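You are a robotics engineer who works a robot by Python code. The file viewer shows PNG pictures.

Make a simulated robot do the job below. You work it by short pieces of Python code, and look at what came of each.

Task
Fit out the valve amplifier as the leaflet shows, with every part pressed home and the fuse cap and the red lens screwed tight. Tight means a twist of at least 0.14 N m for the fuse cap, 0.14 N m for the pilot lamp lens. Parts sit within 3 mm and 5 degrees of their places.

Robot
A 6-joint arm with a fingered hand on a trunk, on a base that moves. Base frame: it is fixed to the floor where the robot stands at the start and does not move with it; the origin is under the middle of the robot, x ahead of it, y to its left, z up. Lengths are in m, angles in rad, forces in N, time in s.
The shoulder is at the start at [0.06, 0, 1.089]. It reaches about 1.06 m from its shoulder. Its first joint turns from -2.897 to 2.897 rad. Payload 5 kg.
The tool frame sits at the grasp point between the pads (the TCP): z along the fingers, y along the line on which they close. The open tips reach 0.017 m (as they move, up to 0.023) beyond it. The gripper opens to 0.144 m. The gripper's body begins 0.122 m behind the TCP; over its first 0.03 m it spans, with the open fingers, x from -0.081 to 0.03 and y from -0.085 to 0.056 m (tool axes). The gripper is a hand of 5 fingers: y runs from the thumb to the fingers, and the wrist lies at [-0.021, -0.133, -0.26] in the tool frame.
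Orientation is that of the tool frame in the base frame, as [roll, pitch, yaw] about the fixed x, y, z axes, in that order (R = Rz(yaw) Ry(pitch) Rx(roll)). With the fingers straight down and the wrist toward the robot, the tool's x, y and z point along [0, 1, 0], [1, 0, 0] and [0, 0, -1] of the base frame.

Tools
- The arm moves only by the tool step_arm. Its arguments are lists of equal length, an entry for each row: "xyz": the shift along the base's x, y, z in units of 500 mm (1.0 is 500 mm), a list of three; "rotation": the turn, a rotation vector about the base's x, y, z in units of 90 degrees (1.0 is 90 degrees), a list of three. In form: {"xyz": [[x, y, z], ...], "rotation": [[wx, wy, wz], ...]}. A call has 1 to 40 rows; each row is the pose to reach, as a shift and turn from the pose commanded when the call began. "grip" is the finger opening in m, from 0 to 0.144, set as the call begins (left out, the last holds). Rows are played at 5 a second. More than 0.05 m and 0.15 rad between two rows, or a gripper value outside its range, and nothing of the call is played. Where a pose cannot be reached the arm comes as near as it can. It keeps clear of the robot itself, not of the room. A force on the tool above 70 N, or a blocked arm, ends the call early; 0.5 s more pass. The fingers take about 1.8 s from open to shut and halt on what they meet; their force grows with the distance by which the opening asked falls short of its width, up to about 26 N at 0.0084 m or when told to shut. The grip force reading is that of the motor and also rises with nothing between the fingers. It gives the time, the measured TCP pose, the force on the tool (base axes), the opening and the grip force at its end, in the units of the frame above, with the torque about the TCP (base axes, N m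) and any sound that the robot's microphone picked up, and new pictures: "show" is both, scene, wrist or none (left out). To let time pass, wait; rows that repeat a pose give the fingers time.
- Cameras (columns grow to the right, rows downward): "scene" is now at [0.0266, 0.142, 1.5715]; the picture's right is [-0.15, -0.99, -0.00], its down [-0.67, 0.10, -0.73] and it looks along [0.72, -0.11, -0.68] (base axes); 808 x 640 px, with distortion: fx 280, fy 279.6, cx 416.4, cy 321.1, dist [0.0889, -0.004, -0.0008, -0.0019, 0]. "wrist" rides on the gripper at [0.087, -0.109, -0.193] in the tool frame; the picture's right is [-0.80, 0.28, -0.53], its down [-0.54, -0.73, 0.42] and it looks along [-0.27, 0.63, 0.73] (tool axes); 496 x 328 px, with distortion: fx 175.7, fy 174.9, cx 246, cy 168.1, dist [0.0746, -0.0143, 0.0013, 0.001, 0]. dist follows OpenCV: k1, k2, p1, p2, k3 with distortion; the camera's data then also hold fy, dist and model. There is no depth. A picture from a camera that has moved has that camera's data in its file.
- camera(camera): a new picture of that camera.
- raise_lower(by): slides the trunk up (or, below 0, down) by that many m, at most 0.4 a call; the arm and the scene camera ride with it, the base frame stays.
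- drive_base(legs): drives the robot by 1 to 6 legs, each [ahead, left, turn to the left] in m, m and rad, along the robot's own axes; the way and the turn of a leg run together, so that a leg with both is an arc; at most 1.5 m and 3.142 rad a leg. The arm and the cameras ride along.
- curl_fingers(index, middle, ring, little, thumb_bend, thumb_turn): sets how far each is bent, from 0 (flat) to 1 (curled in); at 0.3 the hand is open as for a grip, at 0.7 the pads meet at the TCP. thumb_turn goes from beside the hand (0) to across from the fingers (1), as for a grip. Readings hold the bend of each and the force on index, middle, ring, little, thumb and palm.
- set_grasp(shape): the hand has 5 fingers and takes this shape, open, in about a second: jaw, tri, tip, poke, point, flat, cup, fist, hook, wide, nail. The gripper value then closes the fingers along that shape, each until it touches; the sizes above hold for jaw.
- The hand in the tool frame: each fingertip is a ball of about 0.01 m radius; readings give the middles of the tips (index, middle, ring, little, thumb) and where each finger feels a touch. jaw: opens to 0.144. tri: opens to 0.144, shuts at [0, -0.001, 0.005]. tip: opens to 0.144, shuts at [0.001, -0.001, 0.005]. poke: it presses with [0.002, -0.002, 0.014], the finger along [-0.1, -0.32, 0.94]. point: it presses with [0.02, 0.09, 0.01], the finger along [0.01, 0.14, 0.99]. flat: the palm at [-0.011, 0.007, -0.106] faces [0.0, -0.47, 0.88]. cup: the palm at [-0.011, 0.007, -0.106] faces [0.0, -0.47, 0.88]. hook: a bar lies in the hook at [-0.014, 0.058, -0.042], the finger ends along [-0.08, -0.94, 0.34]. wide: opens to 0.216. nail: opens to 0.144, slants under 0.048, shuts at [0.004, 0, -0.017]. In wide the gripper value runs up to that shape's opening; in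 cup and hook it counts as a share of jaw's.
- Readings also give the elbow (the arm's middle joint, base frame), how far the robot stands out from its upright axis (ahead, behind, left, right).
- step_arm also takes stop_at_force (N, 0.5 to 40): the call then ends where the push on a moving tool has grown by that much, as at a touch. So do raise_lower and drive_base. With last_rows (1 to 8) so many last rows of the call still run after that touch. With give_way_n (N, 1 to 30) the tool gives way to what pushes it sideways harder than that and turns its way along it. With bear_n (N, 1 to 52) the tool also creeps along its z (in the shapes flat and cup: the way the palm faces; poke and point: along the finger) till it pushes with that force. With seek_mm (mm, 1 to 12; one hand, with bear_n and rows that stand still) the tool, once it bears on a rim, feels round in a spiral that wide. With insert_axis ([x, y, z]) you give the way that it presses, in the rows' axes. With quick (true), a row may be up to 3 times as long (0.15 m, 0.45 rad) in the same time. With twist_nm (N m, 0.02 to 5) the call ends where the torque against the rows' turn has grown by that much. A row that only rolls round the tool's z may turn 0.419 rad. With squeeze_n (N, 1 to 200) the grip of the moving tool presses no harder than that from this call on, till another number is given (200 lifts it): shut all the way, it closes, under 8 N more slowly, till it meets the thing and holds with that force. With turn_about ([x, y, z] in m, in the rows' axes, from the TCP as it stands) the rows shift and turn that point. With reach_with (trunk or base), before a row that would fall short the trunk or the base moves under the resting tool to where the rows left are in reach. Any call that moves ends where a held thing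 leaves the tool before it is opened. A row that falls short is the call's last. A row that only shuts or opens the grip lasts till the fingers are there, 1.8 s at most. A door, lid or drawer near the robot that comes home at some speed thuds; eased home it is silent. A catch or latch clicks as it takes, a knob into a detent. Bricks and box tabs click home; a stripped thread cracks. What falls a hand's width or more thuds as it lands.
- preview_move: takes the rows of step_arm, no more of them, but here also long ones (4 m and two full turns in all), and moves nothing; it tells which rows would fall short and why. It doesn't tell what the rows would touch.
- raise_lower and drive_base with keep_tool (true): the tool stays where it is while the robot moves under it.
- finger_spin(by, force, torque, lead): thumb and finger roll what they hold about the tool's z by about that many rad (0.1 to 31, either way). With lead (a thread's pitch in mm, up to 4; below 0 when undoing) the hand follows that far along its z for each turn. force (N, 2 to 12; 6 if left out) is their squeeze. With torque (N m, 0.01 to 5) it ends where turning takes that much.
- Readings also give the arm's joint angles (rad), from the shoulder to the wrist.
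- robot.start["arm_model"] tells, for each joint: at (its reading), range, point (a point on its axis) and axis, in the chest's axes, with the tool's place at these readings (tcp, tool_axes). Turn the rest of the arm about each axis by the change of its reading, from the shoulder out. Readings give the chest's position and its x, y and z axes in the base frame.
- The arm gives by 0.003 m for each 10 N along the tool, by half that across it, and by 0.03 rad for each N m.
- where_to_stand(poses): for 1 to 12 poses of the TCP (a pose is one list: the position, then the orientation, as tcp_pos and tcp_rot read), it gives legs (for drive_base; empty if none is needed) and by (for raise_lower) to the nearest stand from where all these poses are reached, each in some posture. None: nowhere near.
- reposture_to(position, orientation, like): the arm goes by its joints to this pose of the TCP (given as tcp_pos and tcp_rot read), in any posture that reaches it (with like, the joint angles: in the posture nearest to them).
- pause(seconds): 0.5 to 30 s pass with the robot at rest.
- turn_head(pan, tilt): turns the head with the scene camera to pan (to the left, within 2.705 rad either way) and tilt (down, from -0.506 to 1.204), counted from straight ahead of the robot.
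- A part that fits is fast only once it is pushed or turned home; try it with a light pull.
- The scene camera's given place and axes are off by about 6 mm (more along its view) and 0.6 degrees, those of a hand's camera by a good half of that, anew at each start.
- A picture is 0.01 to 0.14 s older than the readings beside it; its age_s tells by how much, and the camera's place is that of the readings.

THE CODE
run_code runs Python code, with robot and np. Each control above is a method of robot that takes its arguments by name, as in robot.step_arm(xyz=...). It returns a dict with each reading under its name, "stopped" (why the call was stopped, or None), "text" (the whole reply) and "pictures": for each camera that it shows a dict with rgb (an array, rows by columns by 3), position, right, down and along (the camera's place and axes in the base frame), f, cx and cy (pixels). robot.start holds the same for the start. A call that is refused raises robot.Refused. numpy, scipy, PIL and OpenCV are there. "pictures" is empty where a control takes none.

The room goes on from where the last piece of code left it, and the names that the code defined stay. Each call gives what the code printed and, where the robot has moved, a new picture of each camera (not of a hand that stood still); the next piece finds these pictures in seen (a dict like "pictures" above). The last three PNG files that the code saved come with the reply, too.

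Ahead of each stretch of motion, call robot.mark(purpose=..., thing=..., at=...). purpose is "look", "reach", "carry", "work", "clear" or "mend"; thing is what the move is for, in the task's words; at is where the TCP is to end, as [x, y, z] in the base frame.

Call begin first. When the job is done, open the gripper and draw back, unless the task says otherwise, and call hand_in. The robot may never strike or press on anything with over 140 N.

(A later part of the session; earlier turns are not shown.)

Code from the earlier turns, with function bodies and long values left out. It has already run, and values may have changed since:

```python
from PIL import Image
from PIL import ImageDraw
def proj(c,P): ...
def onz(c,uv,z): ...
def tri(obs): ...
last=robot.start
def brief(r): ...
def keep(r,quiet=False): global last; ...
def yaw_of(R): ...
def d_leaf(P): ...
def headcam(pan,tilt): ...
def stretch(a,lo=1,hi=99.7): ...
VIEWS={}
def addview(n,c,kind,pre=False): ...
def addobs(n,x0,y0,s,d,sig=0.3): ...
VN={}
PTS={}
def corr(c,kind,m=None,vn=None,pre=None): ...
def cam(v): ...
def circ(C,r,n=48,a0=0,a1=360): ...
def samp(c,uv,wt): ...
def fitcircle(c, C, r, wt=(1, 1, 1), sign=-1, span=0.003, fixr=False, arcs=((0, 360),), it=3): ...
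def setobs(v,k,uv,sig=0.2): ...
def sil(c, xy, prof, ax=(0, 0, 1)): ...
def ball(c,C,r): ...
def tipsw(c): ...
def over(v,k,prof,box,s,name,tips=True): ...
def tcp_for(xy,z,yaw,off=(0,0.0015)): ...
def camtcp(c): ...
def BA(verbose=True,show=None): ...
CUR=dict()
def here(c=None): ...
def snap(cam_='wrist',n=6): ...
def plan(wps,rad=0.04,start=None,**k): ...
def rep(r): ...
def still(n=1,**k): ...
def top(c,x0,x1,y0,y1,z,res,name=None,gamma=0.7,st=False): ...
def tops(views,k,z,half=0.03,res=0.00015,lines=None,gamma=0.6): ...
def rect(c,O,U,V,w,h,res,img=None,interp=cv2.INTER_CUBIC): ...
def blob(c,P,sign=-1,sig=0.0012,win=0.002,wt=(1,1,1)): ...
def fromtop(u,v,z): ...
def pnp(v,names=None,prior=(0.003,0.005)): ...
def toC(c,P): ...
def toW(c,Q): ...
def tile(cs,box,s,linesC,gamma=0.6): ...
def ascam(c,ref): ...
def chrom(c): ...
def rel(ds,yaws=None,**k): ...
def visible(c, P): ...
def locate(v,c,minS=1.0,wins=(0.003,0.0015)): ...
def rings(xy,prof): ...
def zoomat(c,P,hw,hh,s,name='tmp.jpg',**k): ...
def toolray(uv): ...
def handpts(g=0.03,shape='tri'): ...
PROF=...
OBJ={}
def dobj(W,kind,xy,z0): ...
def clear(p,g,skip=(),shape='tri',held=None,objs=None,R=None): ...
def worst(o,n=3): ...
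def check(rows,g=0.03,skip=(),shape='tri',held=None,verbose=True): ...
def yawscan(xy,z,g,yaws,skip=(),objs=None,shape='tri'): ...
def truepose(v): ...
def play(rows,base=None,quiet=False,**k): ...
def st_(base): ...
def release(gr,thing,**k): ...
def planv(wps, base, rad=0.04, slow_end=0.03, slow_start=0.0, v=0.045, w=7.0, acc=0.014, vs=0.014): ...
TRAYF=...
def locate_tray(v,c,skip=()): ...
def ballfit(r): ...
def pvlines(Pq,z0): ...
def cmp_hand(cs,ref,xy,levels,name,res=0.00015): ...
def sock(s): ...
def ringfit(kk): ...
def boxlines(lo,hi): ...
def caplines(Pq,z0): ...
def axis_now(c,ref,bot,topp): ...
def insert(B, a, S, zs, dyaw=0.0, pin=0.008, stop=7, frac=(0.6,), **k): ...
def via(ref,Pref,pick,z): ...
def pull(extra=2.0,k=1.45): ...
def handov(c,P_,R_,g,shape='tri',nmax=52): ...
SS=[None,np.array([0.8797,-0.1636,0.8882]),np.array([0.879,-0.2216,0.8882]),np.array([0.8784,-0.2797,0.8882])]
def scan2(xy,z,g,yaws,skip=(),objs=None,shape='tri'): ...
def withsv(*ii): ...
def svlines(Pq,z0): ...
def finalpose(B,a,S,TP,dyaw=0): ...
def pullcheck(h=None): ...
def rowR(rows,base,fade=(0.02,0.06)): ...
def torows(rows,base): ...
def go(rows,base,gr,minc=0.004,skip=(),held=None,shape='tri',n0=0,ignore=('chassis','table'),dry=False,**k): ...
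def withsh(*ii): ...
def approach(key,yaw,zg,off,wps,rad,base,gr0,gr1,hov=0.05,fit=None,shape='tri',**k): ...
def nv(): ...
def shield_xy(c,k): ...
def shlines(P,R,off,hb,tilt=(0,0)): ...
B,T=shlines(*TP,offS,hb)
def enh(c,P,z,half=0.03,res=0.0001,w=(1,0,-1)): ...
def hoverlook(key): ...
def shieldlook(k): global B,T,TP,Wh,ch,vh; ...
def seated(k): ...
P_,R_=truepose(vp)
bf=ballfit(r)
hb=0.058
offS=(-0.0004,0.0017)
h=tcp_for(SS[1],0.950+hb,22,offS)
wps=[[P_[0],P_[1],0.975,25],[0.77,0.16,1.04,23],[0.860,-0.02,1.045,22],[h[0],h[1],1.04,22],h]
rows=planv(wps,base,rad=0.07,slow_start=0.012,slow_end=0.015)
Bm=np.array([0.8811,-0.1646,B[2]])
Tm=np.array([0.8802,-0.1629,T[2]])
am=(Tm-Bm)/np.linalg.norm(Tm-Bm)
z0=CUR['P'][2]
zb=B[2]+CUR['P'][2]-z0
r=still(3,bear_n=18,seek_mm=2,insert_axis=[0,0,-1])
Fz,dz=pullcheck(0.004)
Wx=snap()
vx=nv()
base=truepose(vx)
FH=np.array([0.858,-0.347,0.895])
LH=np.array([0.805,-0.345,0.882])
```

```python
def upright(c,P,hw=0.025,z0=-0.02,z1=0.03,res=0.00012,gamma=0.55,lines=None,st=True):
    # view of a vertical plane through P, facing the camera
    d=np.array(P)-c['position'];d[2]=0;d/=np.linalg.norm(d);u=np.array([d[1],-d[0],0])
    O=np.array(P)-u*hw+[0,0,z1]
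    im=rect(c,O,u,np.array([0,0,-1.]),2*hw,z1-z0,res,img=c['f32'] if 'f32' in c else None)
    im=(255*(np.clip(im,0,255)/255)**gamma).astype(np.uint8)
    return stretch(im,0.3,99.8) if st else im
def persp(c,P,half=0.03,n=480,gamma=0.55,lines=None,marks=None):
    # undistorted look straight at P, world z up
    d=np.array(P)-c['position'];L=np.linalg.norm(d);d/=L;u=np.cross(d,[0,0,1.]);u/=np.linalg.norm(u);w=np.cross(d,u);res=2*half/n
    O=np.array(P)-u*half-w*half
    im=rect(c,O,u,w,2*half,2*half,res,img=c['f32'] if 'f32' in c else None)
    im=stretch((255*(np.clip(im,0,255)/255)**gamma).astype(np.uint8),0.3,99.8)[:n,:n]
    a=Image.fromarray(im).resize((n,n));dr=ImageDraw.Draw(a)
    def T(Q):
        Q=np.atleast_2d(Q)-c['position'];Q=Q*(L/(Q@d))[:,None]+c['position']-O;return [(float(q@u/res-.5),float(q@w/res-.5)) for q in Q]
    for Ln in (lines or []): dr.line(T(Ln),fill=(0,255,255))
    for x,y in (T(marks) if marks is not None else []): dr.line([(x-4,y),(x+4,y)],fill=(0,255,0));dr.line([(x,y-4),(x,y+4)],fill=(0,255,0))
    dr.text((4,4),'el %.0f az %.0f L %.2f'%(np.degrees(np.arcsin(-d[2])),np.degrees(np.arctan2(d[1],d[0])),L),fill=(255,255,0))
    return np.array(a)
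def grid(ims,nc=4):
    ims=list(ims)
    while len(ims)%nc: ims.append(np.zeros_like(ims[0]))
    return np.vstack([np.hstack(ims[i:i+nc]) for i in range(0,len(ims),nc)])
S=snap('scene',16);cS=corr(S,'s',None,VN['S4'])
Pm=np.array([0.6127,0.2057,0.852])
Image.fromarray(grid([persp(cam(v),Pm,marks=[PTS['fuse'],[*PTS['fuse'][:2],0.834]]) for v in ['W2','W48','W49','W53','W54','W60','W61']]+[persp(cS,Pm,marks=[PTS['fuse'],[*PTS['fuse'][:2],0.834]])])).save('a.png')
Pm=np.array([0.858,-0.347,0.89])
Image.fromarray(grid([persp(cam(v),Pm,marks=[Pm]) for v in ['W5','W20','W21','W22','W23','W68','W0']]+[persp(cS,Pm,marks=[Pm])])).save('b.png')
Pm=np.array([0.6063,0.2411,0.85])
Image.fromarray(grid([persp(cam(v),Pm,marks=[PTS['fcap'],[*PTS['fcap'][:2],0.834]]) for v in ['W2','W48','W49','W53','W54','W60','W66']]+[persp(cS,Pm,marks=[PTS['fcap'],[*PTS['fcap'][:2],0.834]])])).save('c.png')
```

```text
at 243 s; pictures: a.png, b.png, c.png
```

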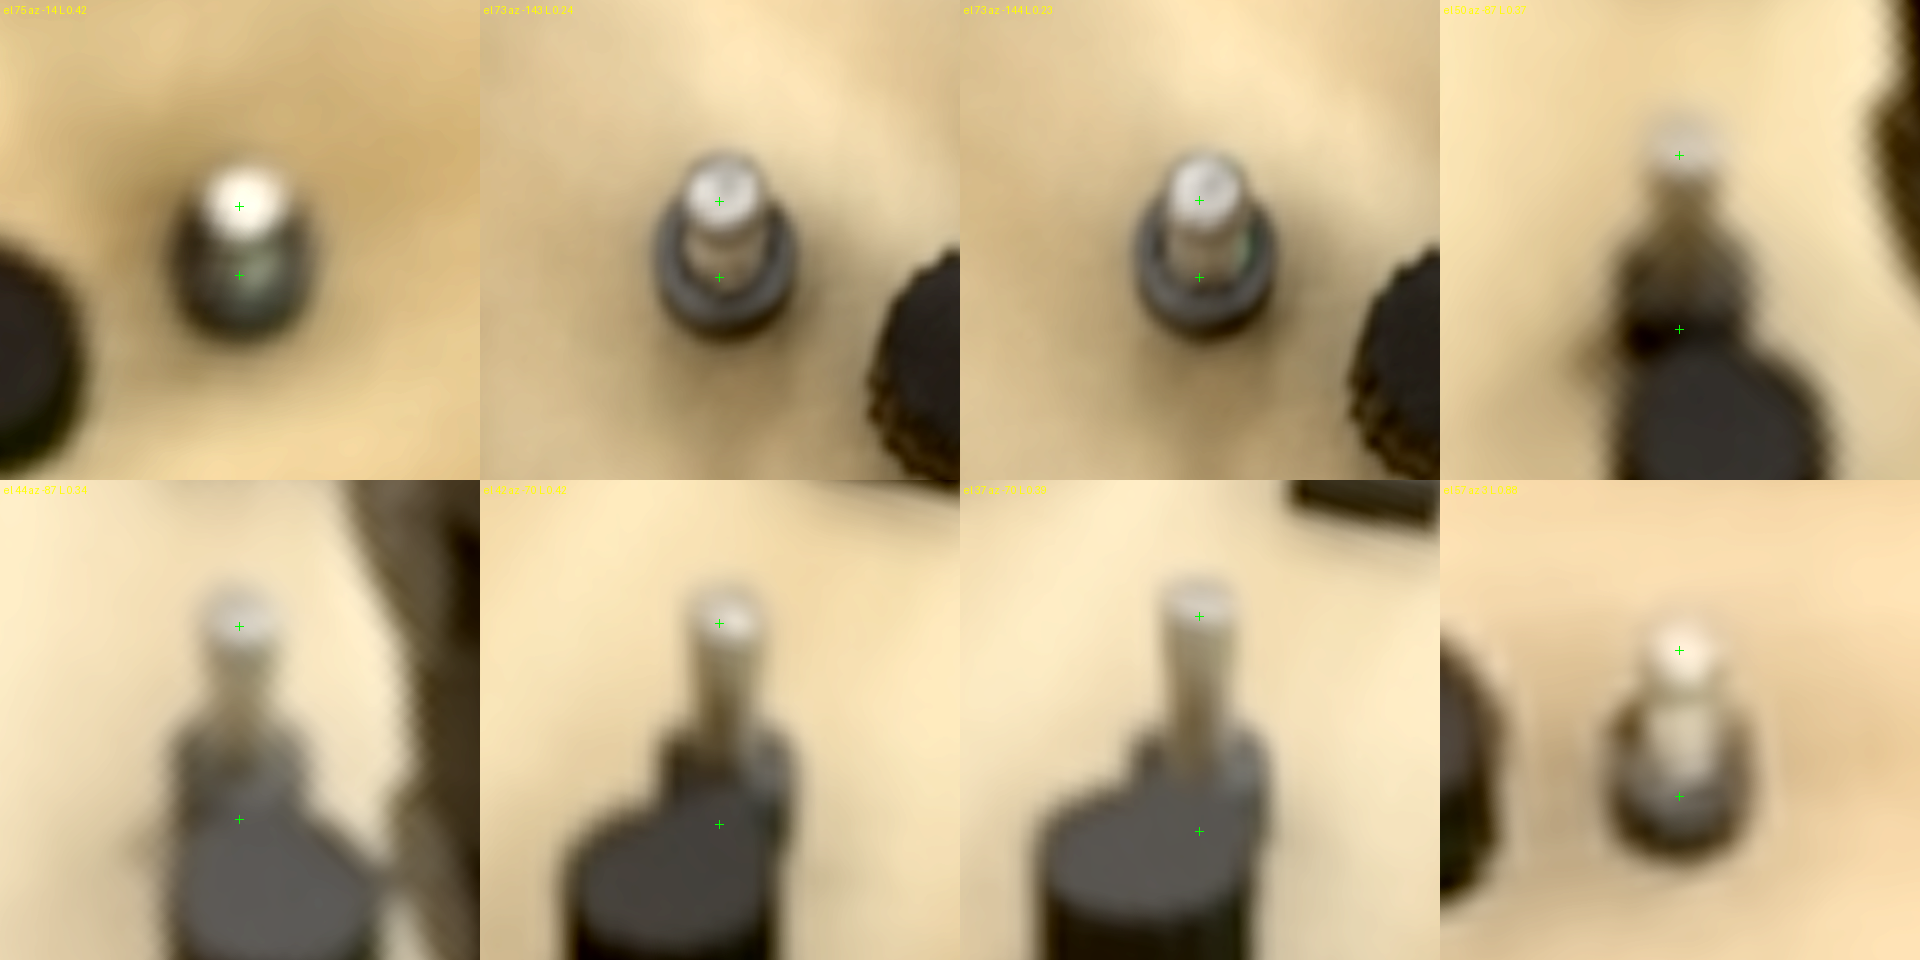

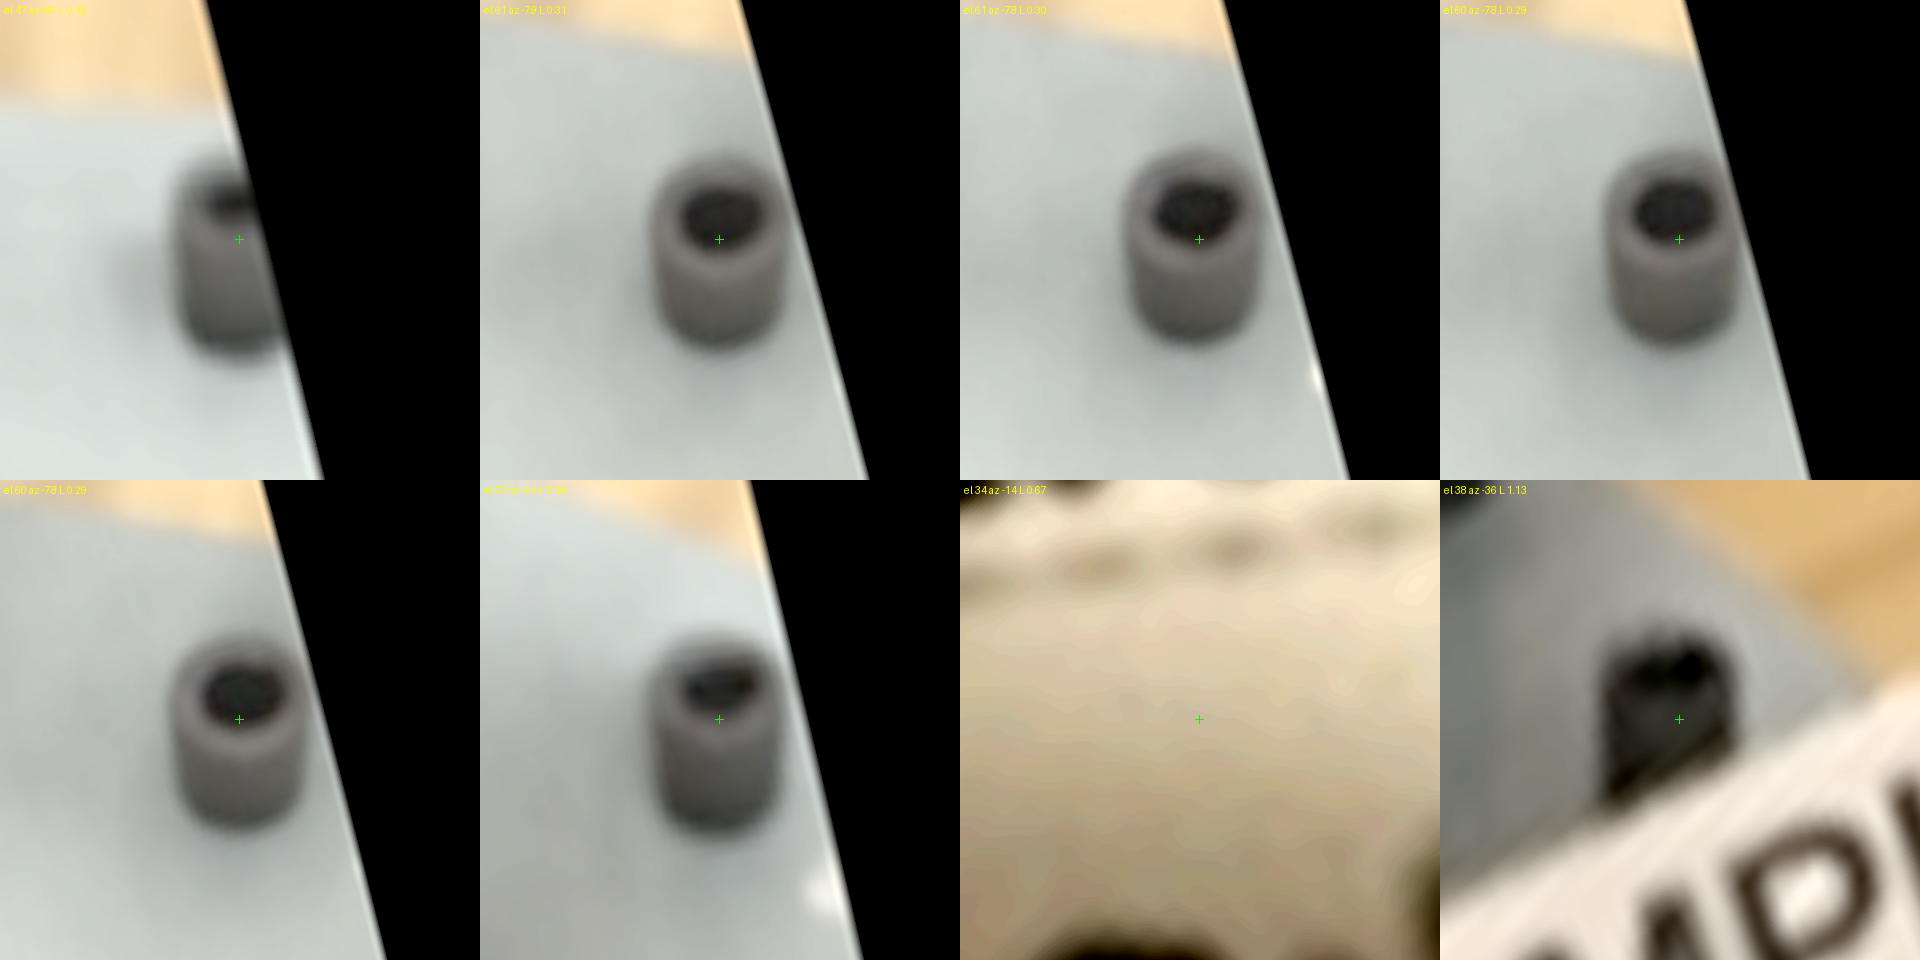

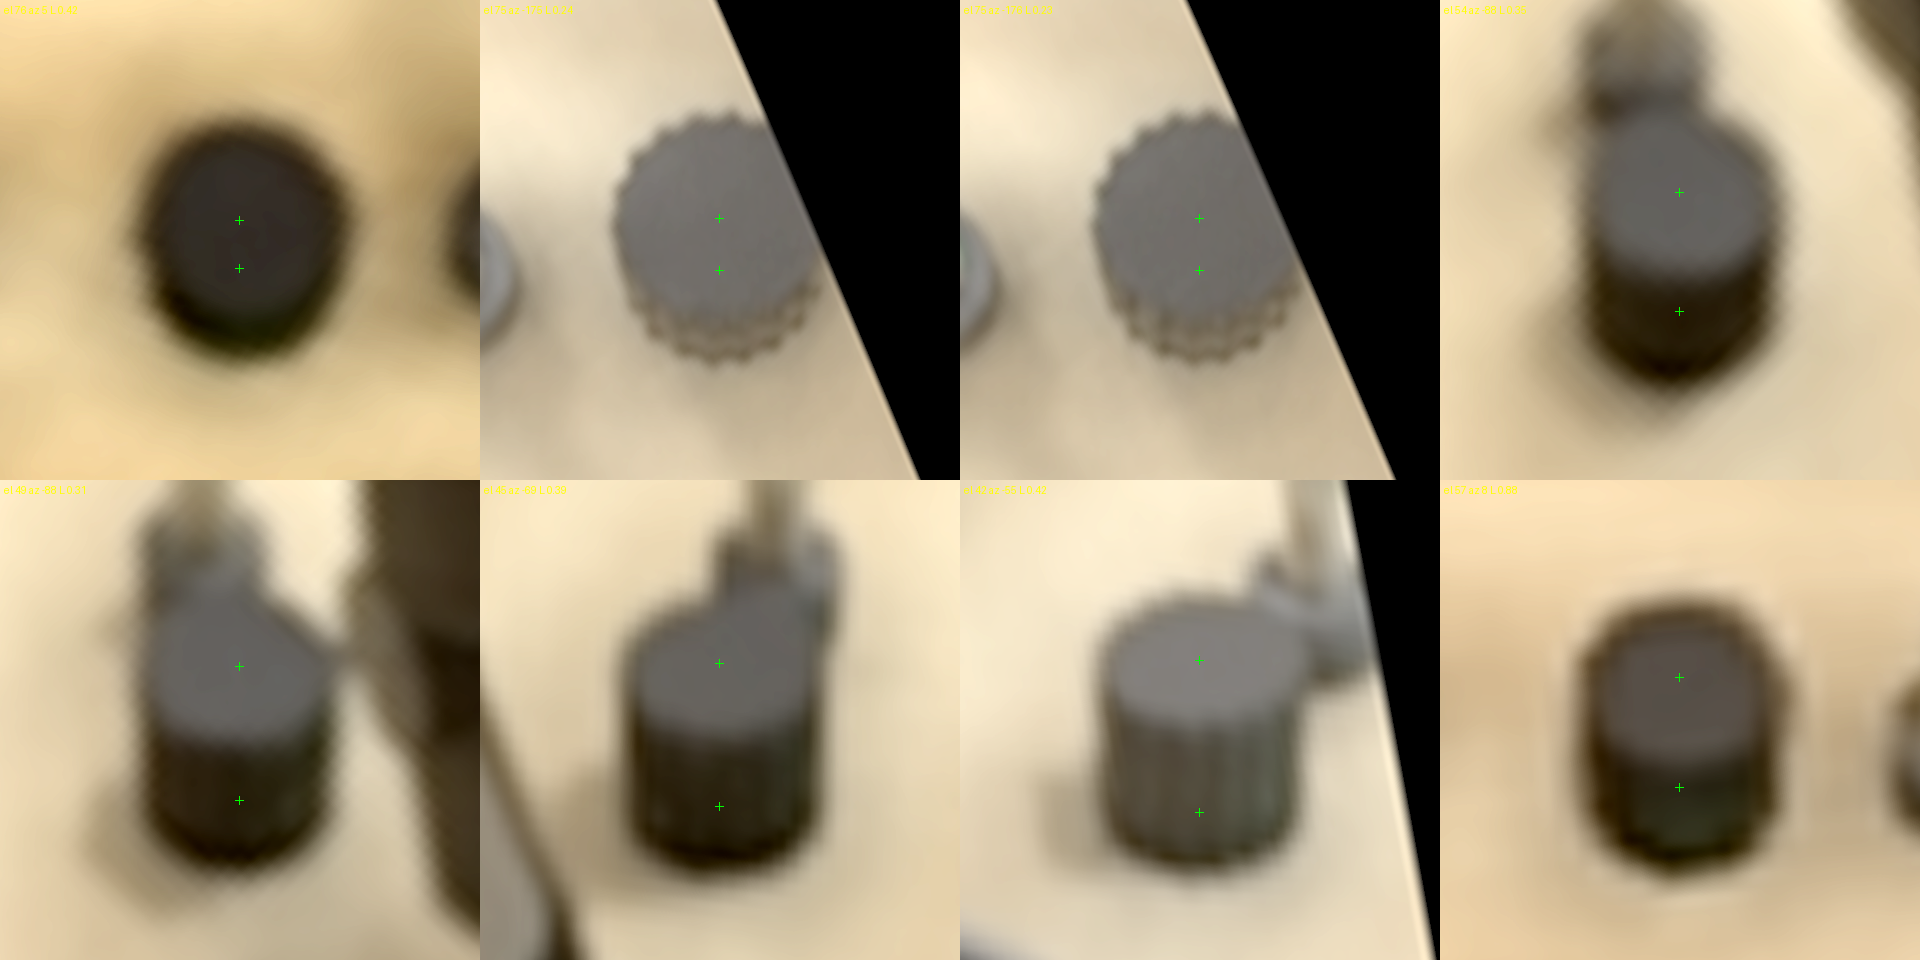

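```python
def unpersp(c,P,xy,half=0.03,n=480):
    d=np.array(P)-c['position'];L=np.linalg.norm(d);d/=L;u=np.cross(d,[0,0,1.]);u/=np.linalg.norm(u);w=np.cross(d,u);res=2*half/n
    Q=np.array(P)-u*half-w*half+u*(xy[0]+.5)*res+w*(xy[1]+.5)*res
    return proj(c,Q)[0]
CV=lambda v: cS if v=='S' else cam(v)
Pm=np.array([0.6127,0.2057,0.852])
ob={'W2':(245,202),'W48':(244,190),'W49':(246,190),'W53':(243,150),'W54':(240,143),'W60':(246,140),'W61':(238,124),'S':(240,168)}
FT,e=tri([(CV(v),unpersp(CV(v),Pm,xy)) for v,xy in ob.items()]);print('fuse top',FT,e)
ob={'W2':(243,258),'W48':(246,255),'W49':(247,255),'W60':(248,282),'W61':(240,288),'S':(240,282)}
FS,e=tri([(CV(v),unpersp(CV(v),Pm,xy)) for v,xy in ob.items()]);print('stand top',FS,e)
Lf=[circ(FT,0.0047),circ(FS,0.009),circ(FS,0.0058),circ([FS[0],FS[1],0.834],0.009)]
Image.fromarray(grid([persp(CV(v),Pm,lines=Lf) for v in ['W2','W48','W49','W53','W54','W60','W61','S']])).save('a.png')
Pm=np.array([0.858,-0.347,0.89])
ob={'W20':(241,215),'W21':(235,209),'W22':(234,210),'W23':(243,215),'W68':(238,205),'S':(230,187)}
FH,e=tri([(CV(v),unpersp(CV(v),Pm,xy)) for v,xy in ob.items()]);print('holder top',FH,e)
for v,xy in ob.items(): print(v,onz(CV(v),unpersp(CV(v),Pm,xy),0.8966))
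Lf=[circ(FH,0.0087),circ(FH,0.0055),circ([FH[0],FH[1],0.8766],0.0087)]
Image.fromarray(grid([persp(CV(v),Pm,lines=Lf) for v in ['W5','W20','W21','W22','W23','W68','W69','S']])).save('b.png')
```

```text
fuse top [0.6122 0.2057 0.869 ] [array([-0.3, -0.2]), array([-0.5, -0.2]), array([-0.4, -0.5]), array([ 0.1, -0. ]), array([ 0.4, -0. ]), array([ 0.2, -0.2]), array([-0.3,  0.5]), array([-0., -0.])]
stand top [0.612  0.2058 0.8445] [array([-0.2, -0.2]), array([ 0.4, -0.4]), array([ 0.4, -0.5]), array([-0.3, -0.3]), array([0. , 0.4]), array([-0.1, -0.3])]
holder top [ 0.8578 -0.3456  0.899 ] [array([ 0.2, -0.3]), array([-0.5,  0.3]), array([-0.4,  0.6]), array([ 0.4, -0.5]), array([ 0.2, -0.2]), array([0.1, 0.1])]
W20 [ 0.8578 -0.3469  0.8966]
W21 [ 0.8587 -0.3475  0.8966]
W22 [ 0.8587 -0.3472  0.8966]
W23 [ 0.8575 -0.3468  0.8966]
W68 [ 0.8583 -0.3471  0.8966]
S [ 0.8605 -0.3473  0.8966]
at 243 s; pictures: a.png, b.png
```

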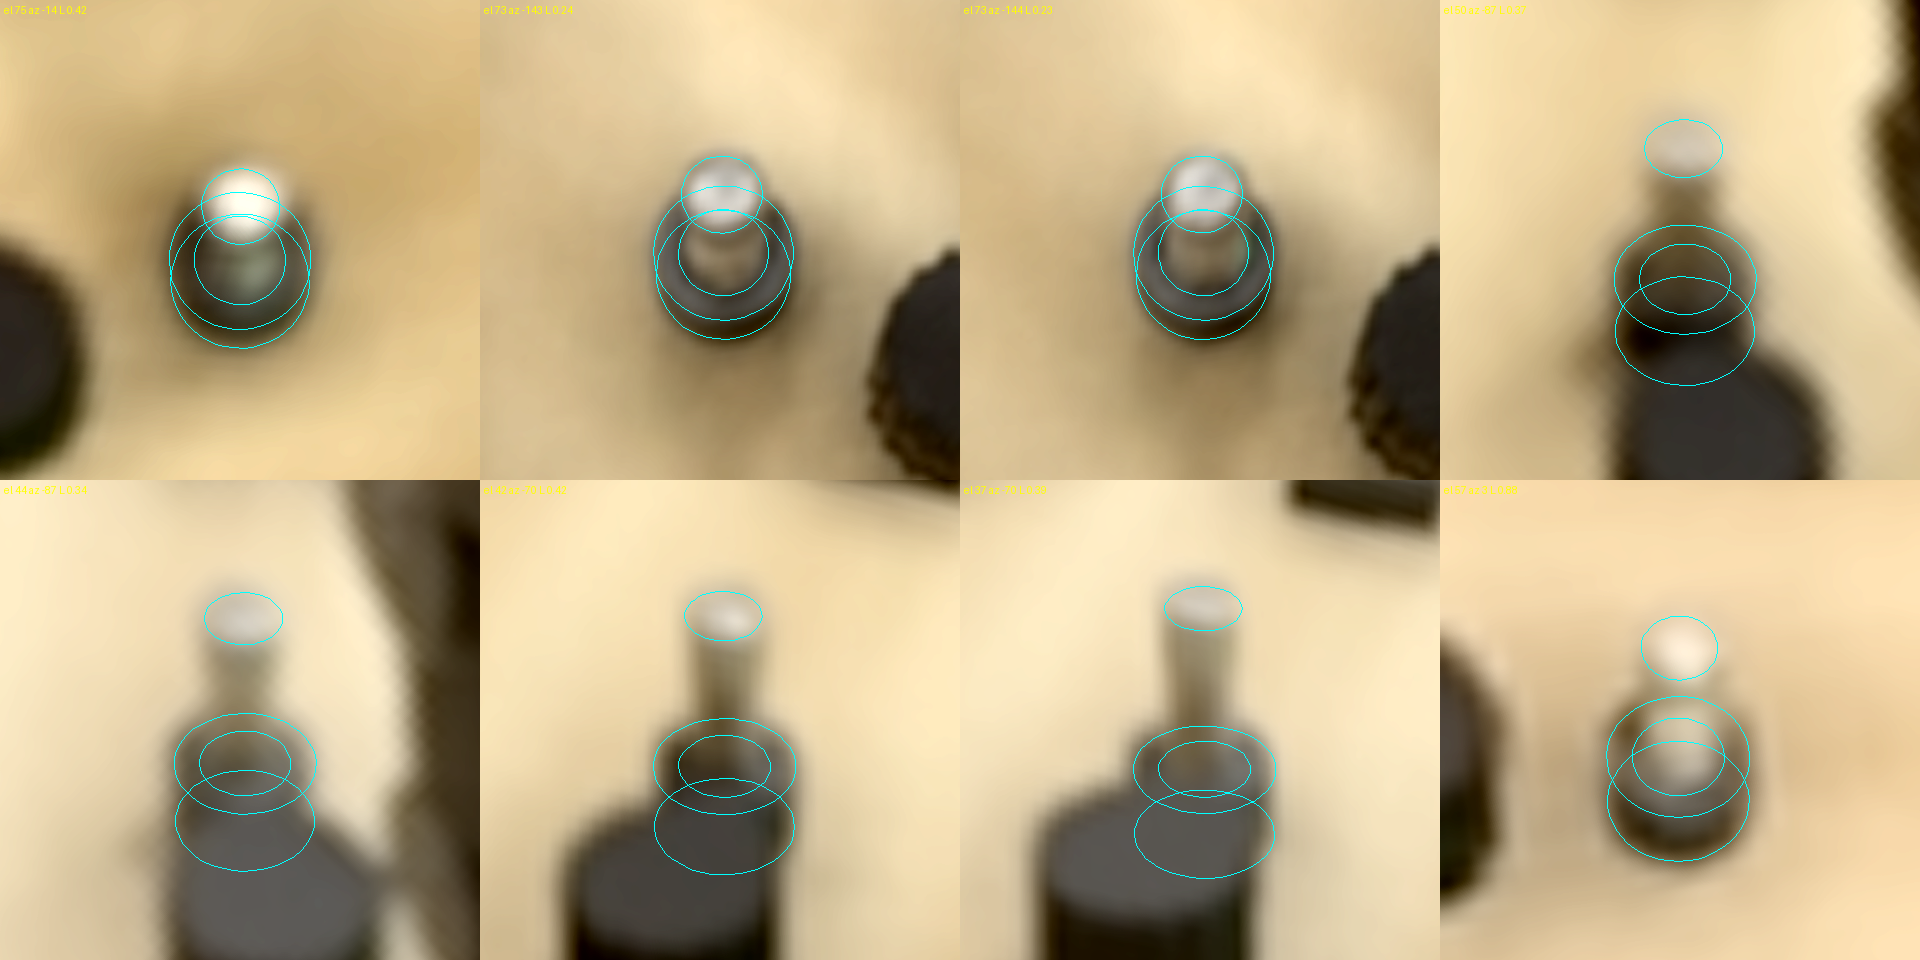

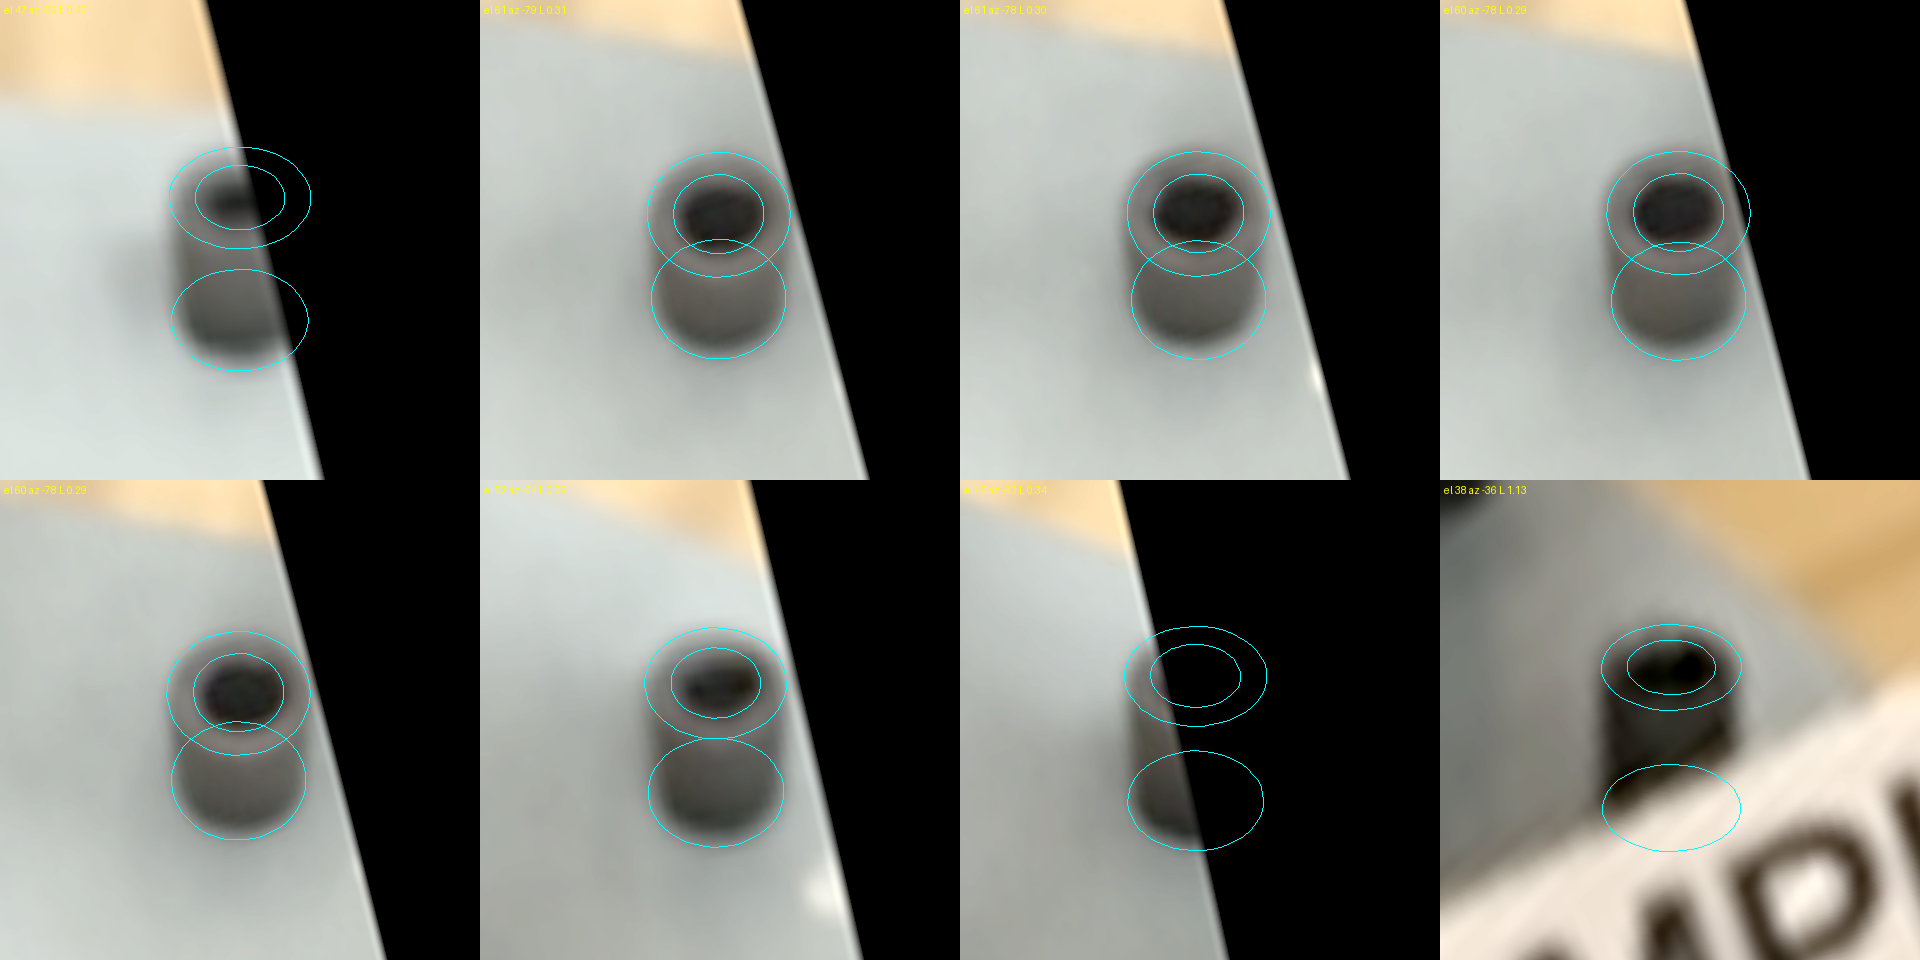

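```python
PTS['fuse']=np.array([0.6121,0.2057,0.869]);FH=np.array([0.858,-0.3466,0.8975])
OBJ['fuse']=('fuse',PTS['fuse'][:2].copy(),0.834);PROF['fuse']=[(0,0.009),(0.0105,0.009),(0.011,0.0047),(0.035,0.0047)]
PROF['fh']=[(0,0.0087),(0.021,0.0087)];OBJ['fh']=('fh',FH[:2].copy(),0.8766)
PROF['fu']=[(0,0.0047),(0.035,0.0047)]
for k in ('sv1','sv2','sv3'): OBJ.pop(k)
print('pick fuse');yawscan(PTS['fuse'],0.869,0.024,[-75,-60,-45,-30,-15,0,15,30,45],skip=('fuse','table'),shape='tip')
print('holder');yawscan(FH,0.912,0.022,[-120,-105,-90,-75,-60,-45,-30,-15,0,15,30],skip=('fh','chassis'),shape='tip')
print('pick cap');yawscan(PTS['fcap'],0.856,0.04,[-75,-60,-45,-30,-15,0,15,30,45],skip=('fcap','table'),shape='tip')
print('cap on holder');yawscan(FH,0.910,0.036,[-120,-105,-90,-75,-60,-45,-30,-15,0,15,30],skip=('fh','chassis'),shape='tip')
print('lens');yawscan(LH,0.895,0.034,[-120,-105,-90,-75,-60,-45,-30,-15,0,15,30],skip=('chassis',),shape='tip')
```

```text
pick fuse
  yaw -75 [('fcap', -6), ('k5', 63), ('lens', 83)] ik 0.000 [ 1.91 -1.02  1.4   1.98]
  yaw -60 [('fcap', -6), ('k5', 59), ('lens', 89)] ik 0.000 [ 2.03 -1.09  1.22  1.92]
  yaw -45 [('fcap', -1), ('k5', 58), ('lens', 89)] ik 0.000 [ 2.14 -1.17  1.03  1.87]
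  yaw -30 [('fcap', 5), ('k5', 61), ('lens', 84)] ik 0.000 [ 2.24 -1.26  0.82  1.82]
  yaw -15 [('fcap', 11), ('k5', 67), ('lens', 77)] ik 0.000 [ 2.33 -1.35  0.6   1.77]
  yaw 0 [('fcap', 17), ('lens', 69), ('k5', 75)] ik 0.000 [ 2.38 -1.47  0.37  1.72]
  yaw 15 [('fcap', 16), ('lens', 63), ('k5', 82)] ik 0.000 [ 2.4  -1.64  0.12  1.73]
  yaw 30 [('fcap', 11), ('lens', 60), ('k5', 82)] ik 0.000 [ 2.39  1.55  0.13 -1.75]
  yaw 45 [('fcap', 5), ('lens', 60), ('k4', 83)] ik 0.000 [ 2.33  1.26  0.37 -1.86]
holder
  yaw -120 [('S3', 2), ('bwall', 20), ('T2b', 26)] ik 0.003 [ 0.21 -1.36  2.12  1.02]
  yaw -105 [('S3', -1), ('T2b', 37), ('bwall', 38)] ik 0.000 [ 0.78 -1.15  1.62  1.21]
  yaw -90 [('S3', 3), ('T2b', 47), ('T2', 53)] ik 0.000 [ 1.03 -1.06  1.3   1.19]
  yaw -75 [('S3', 11), ('T2b', 35), ('T2', 40)] ik 0.000 [ 1.2  -0.98  1.02  1.09]
  yaw -60 [('S3', 21), ('T2b', 24), ('T2', 27)] ik 0.000 [ 1.31 -0.85  0.77  0.89]
  yaw -45 [('T2b', 13), ('T2', 17), ('S3', 32)] ik 0.000 [ 1.37 -0.6   0.58  0.54]
  yaw -30 [('T2b', 6), ('T2', 11), ('S3', 41)] ik 0.000 [ 1.38 -0.17  0.49 -0.05]
  yaw -15 [('T2b', 3), ('T2', 8), ('S3', 45)] ik 0.000 [ 1.33  0.22  0.57 -0.7 ]
  yaw 0 [('T2b', 3), ('T2', 9), ('S3', 36)] ik 0.000 [ 1.23  0.39  0.76 -1.17]
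  yaw 15 [('T2b', 6), ('T2', 13), ('S3', 25)] ik 0.000 [ 1.07  0.39  1.01 -1.5 ]
  yaw 30 [('T2b', 12), ('S3', 13), ('T2', 19)] ik 0.000 [ 0.84  0.3   1.31 -1.78]
pick cap
  yaw -75 [('fuse', -10), ('k4', 73), ('lens', 78)] ik 0.000 [ 1.84 -1.01  1.42  2.01]
  yaw -60 [('fuse', -1), ('lens', 75), ('k5', 76)] ik 0.000 [ 1.96 -1.08  1.25  1.95]
  yaw -45 [('fuse', 5), ('lens', 67), ('k5', 78)] ik 0.000 [ 2.08 -1.15  1.06  1.9 ]
  yaw -30 [('fuse', 12), ('lens', 57), ('k5', 84)] ik 0.000 [ 2.19 -1.25  0.86  1.86]
  yaw -15 [('fuse', 19), ('lens', 47), ('k4', 78)] ik 0.000 [ 2.28 -1.36  0.65  1.82]
  yaw 0 [('fuse', 25), ('lens', 40), ('k4', 66)] ik 0.000 [ 2.34 -1.51  0.42  1.81]
  yaw 15 [('fuse', 27), ('lens', 36), ('k4', 57)] ik 0.000 [ 2.37 -1.76  0.19  1.89]
  yaw 30 [('fuse', 20), ('lens', 37), ('k4', 50)] ik 0.000 [ 2.37  2.19  0.07 -2.3 ]
  yaw 45 [('fuse', 13), ('lens', 43), ('k4', 47)] ik 0.000 [ 2.32  1.43  0.3  -1.93]
cap on holder
  yaw -120 [('S3', -3), ('bwall', 20), ('T2b', 24)] ik 0.002 [ 0.21 -1.36  2.12  1.02]
  yaw -105 [('S3', -5), ('T2b', 36), ('bwall', 38)] ik 0.000 [ 0.78 -1.14  1.61  1.22]
  yaw -90 [('S3', -1), ('T2b', 47), ('S2', 50)] ik 0.000 [ 1.03 -1.06  1.29  1.19]
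  yaw -75 [('S3', 9), ('T2b', 36), ('T2', 40)] ik 0.000 [ 1.2  -0.98  1.02  1.09]
  yaw -60 [('S3', 21), ('T2b', 23), ('T2', 26)] ik 0.000 [ 1.32 -0.85  0.77  0.9 ]
  yaw -45 [('T2b', 11), ('T2', 14), ('S3', 32)] ik 0.000 [ 1.37 -0.6   0.57  0.54]
  yaw -30 [('T2b', 2), ('T2', 7), ('S3', 42)] ik 0.000 [ 1.38 -0.17  0.49 -0.05]
  yaw -15 [('T2b', -2), ('T2', 4), ('S3', 47)] ik 0.000 [ 1.33  0.22  0.56 -0.7 ]
  yaw 0 [('T2b', -2), ('T2', 4), ('S3', 38)] ik 0.000 [ 1.23  0.39  0.76 -1.17]
  yaw 15 [('T2b', 1), ('T2', 8), ('S3', 25)] ik 0.000 [ 1.08  0.39  1.01 -1.51]
  yaw 30 [('T2b', 8), ('S3', 12), ('T2', 16)] ik 0.000 [ 0.84  0.3   1.3  -1.78]
lens
  yaw -120 [('S3', 23), ('fh', 27), ('table', 46)] ik 0.000 [ 0.92 -1.16  1.71  1.42]
  yaw -105 [('S3', 32), ('fh', 35), ('table', 46)] ik 0.000 [ 1.15 -1.11  1.42  1.4 ]
  yaw -90 [('fh', 39), ('S3', 44), ('table', 46)] ik 0.000 [ 1.33 -1.07  1.14  1.34]
  yaw -75 [('fh', 32), ('table', 46), ('S3', 56)] ik 0.000 [ 1.46 -1.02  0.88  1.23]
  yaw -60 [('fh', 25), ('leaf', 35), ('table', 46)] ik 0.000 [ 1.55 -0.91  0.64  1.03]
  yaw -45 [('fh', 16), ('leaf', 18), ('table', 46)] ik 0.000 [ 1.59 -0.64  0.44  0.64]
  yaw -30 [('fh', 7), ('leaf', 8), ('table', 46)] ik 0.000 [ 1.59 -0.08  0.36 -0.11]
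  yaw -15 [('fh', -1), ('leaf', 5), ('S3', 43)] ik 0.000 [ 1.55  0.4   0.46 -0.86]
  yaw 0 [('fh', -3), ('leaf', 5), ('S3', 30)] ik 0.000 [ 1.45  0.53  0.68 -1.32]
  yaw 15 [('fh', 2), ('leaf', 7), ('S3', 20)] ik 0.000 [ 1.32  0.5   0.92 -1.64]
  yaw 30 [('leaf', -3), ('fh', 11), ('S3', 15)] ik 0.000 [ 1.15  0.4   1.19 -1.89]
at 243 s; pictures: none, as the robot has not moved
```

```python
P0=base[0]
YF=-10
robot.mark(purpose='reach',thing='fuse',at=[0.6121,0.2057,0.869])
g=tcp_for(PTS['fuse'],0.869,YF,(0.0005,-0.0005));hh=g+[0,0,0.05,0]
wps=[[P0[0],P0[1],1.03,22],[0.84,0.0,1.03,12],[0.68,0.19,1.0,-8],[g[0],g[1],0.96,YF]]
rows=planv(wps+[hh],base,rad=0.06,slow_start=0.015,slow_end=0.001)
r=go(rows,base,0.033,skip=('S1',),minc=0.001)
r=keep(robot.set_grasp(shape='tip'),True);here();rep(r);print(r['fingertips'],r['bend'])
Wp,vp,c,P_,R_=hoverlook('fuse')
Lf=[circ(PTS['fuse'],0.0047),circ(FS,0.009),circ([FS[0],FS[1],0.834],0.009)]
Image.fromarray(np.hstack([persp(c,[0.6121,0.2057,0.855],lines=Lf),persp(c,[0.6121,0.2057,0.855])])).save('a.png')
```

```text
rows 17 ikerr 0.0000 [('rect', 11, 0), ('pv2', 16, 0), ('S2', 26, 0), ('cap2', 30, 0), ('fuse', 41, 16)] min|q6| 0.51 dq [0.11 0.08 0.   0.11 0.23 0.1  0.33] qend [-0.59  0.03  0.    2.32 -1.17  0.6   1.46]
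t 247.9 P [0.6149 0.2073 0.9221] yaw -10.4 tilt [-0.22  0.06] F [0.5, 0.3, 0.1] T [0.04, 0.01, -0.01] w 0.0328 gf 0.0 ff [0.0, 0.0, 0.0, 0.0, 0.0, 0.0] stop None
   aim [  0.6125   0.2051   0.919  -10.    ] err [2.4 2.1 3.1]
t 248.8 P [0.6148 0.2071 0.9223] yaw -10.4 tilt [-0.2   0.04] F [-0.3, 0.2, -0.7] T [-0.01, 0.0, 0.01] w 0.143 gf 0.0 ff [0.0, 0.1, 0.1, 0.0, 0.0, 0.0] stop None
[[0.0019, 0.0797, 0.0035], [-0.0116, -0.0061, -0.0619], [-0.0357, -0.0101, -0.0788], [-0.0512, -0.0123, -0.088], [-0.0001, -0.0812, 0.0027]] [0.31, 0.91, 0.95, 0.96, 0.31, 0.97]
W71 pnp [-1.  -2.7  0.  -0.3  0.2  0.9] rms 0.03 n 4 ['k1', 'k2', 'k3', 'k4']
W71 [0.6138 0.2044 0.9223] -10.311202590544468 [-0.2095  0.0183]
at 249 s; pictures: scene, wrist, a.png
```

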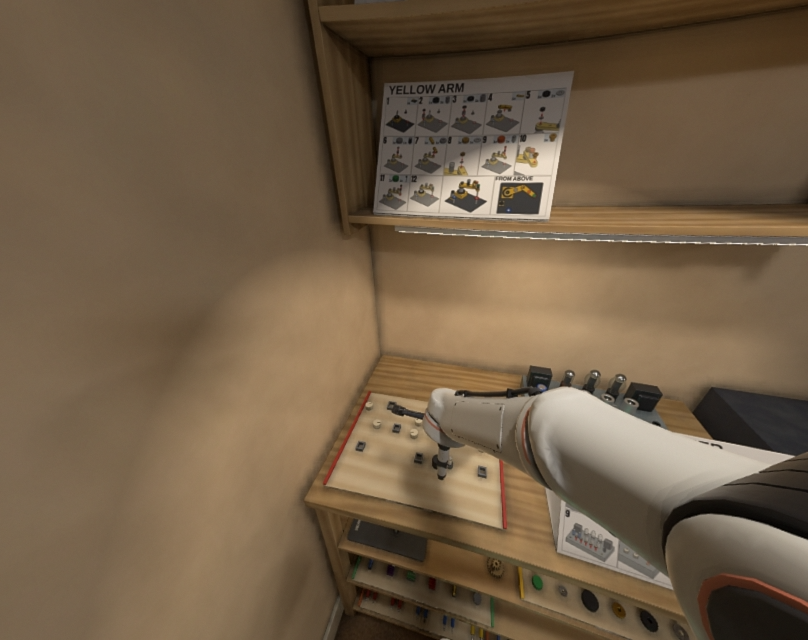

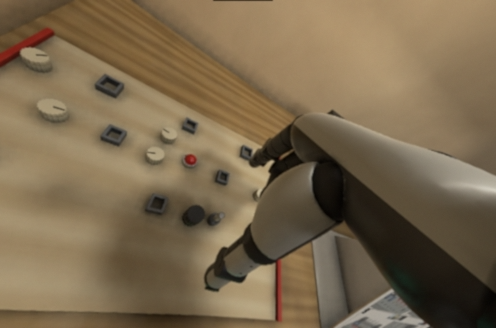

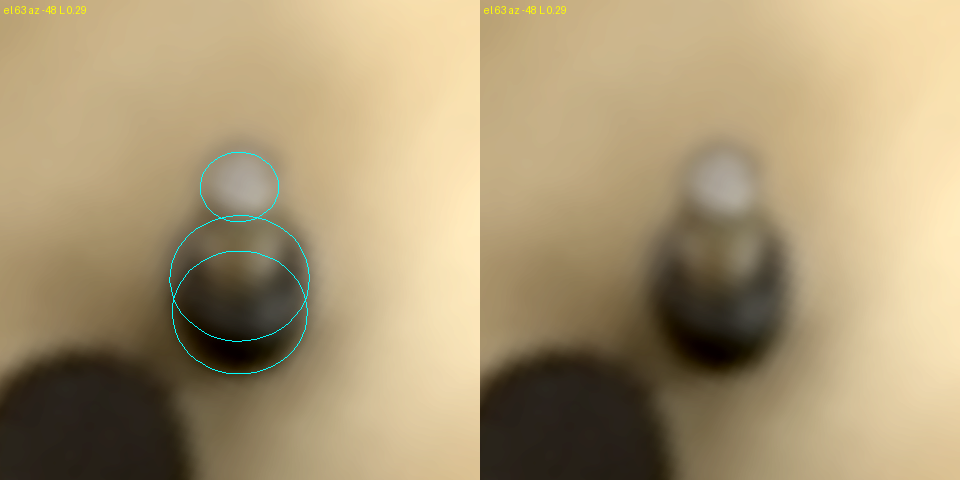

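```python
xy=PTS['fuse'][:2]+[0.0002,-0.0002]
g=tcp_for(xy,0.869,YF,(0.0005,-0.0005))
s=np.array([0.1,0.25,0.42,0.59,0.74,0.86,0.95,1.0])[:,None]
st0=np.r_[P_,yaw_of(R_)];rows=st0+(g-st0)*s
r=go(rows,(P_,R_),0.022,skip=('fuse',),shape='tip',grip=0.022)
print(r['fingertips'])
Wp=snap();vp=nv();c=locate_tray(vp,Wp);P_,R_=truepose(vp);print(P_,yaw_of(R_))
print('fuse in tool',R_.T@(PTS['fuse']-P_))
tips=np.array(last['fingertips'])[[0,4]]@R_.T+P_
Lf=[circ(PTS['fuse'],0.0047),circ(FS,0.009),circ([FS[0],FS[1],0.834],0.009)]+[ball(c,t,0.01) for t in tips]
Image.fromarray(np.hstack([persp(c,[0.6121,0.2057,0.858],half=0.035,n=700,lines=Lf),persp(c,[0.6121,0.2057,0.858],half=0.035,n=700)])).save('a.png')
```

```text
rows 8 ikerr 0.0000 [('fcap', 13, 7), ('k5', 69, 7), ('lens', 75, 7), ('k4', 110, 7), ('k3', 123, 7)] min|q6| 0.52 dq [0.   0.02 0.   0.01 0.04 0.01 0.05] qend [-0.59  0.16  0.    2.34 -1.4   0.52  1.75]
t 250.9 P [0.6128 0.2063 0.8681] yaw -9.8 tilt [ 0.06 -0.01] F [-0.1, -0.7, 0.0] T [0.0, -0.01, -0.01] w 0.0255 gf 9.9 ff [0.1, 0.0, 0.1, 0.0, 0.0, 0.0] stop None
   aim [  0.6127   0.2049   0.869  -10.    ] err [ 0.1  1.3 -0.9]
[[0.0012, 0.019, 0.0061], [-0.0112, -0.0056, -0.0671], [-0.0357, -0.0101, -0.0788], [-0.0517, -0.0126, -0.0875], [0.0002, -0.0251, 0.0032]]
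W72 pnp [-1.1 -1.1  0.5  0.  -0.1  1. ] rms 0.05 n 3 ['k2', 'k3', 'k4']
[0.6117 0.2052 0.8686] -9.7943421394106
fuse in tool [ 0.0006  0.0003 -0.0004]
at 251 s; pictures: scene, wrist, a.png
```

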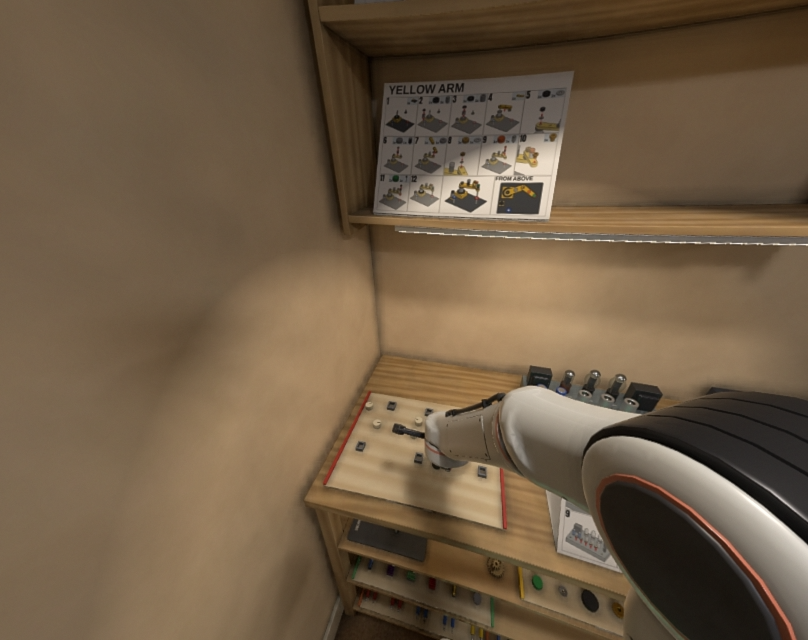

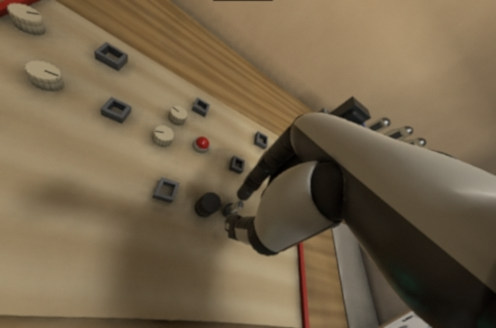

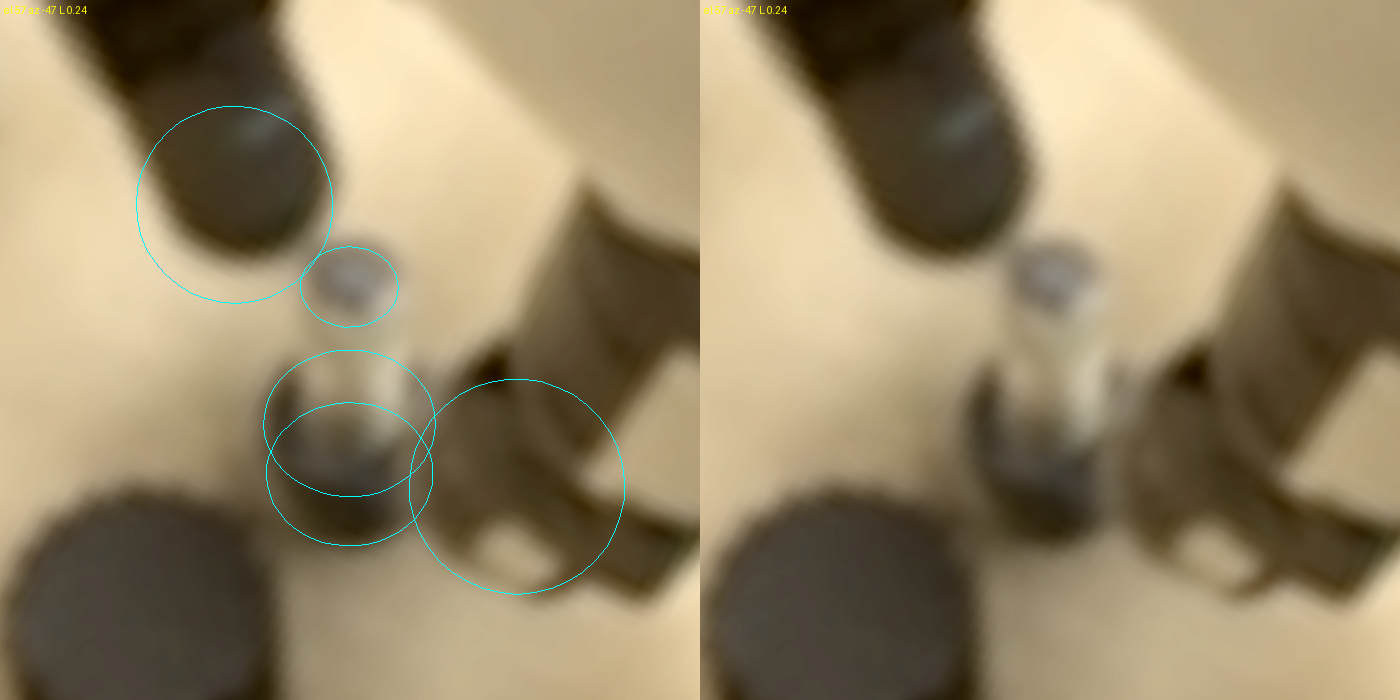

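```python
r=keep(robot.pause(seconds=0.5),True);print(r['fingertips'],r['width'],r['bend'])
# fuse top from the two newest views plus the older ones
Pm=np.array([0.6127,0.2057,0.852])
ob={'W2':(245,202),'W48':(244,190),'W49':(246,190),'W53':(243,150),'W54':(240,143),'W60':(246,140),'W61':(238,124),'S':(240,168)}
O=[(CV(v),unpersp(CV(v),Pm,xy)) for v,xy in ob.items()]
O+=[(cam('W71'),unpersp(cam('W71'),[0.6121,0.2057,0.855],(241,181)))]*2+[(cam('W72'),unpersp(cam('W72'),[0.6121,0.2057,0.858],(353,277),0.035,700))]*2
FT,e=tri(O);print(FT,e)
Q=onz(cam('W72'),O[-1][1],FT[2]);print(Q,R_.T@(Q-P_))
```

```text
[[0.0011, 0.02, 0.0057], [-0.0137, -0.0052, -0.0674], [-0.0354, -0.0102, -0.0782], [-0.0511, -0.0106, -0.0878], [-0.0002, -0.022, 0.0035]] 0.0226 [0.64, 0.93, 0.95, 0.96, 0.64, 1.0]
[0.6123 0.2054 0.8691] [array([-0.2, -0.1]), array([-0.3, -0.5]), array([-0.3, -0.8]), array([ 0.2, -0.2]), array([ 0.5, -0.2]), array([ 0.4, -0.2]), array([-0.1,  0.5]), array([ 0.1, -0. ]), array([-0.2,  0. ]), array([-0.2,  0. ]), array([-0.5,  0. ]), array([-0.5,  0. ])]
[0.6126 0.2047 0.8691] [-0.0003  0.0009 -0.0005]
at 251 s; pictures: scene, wrist
```

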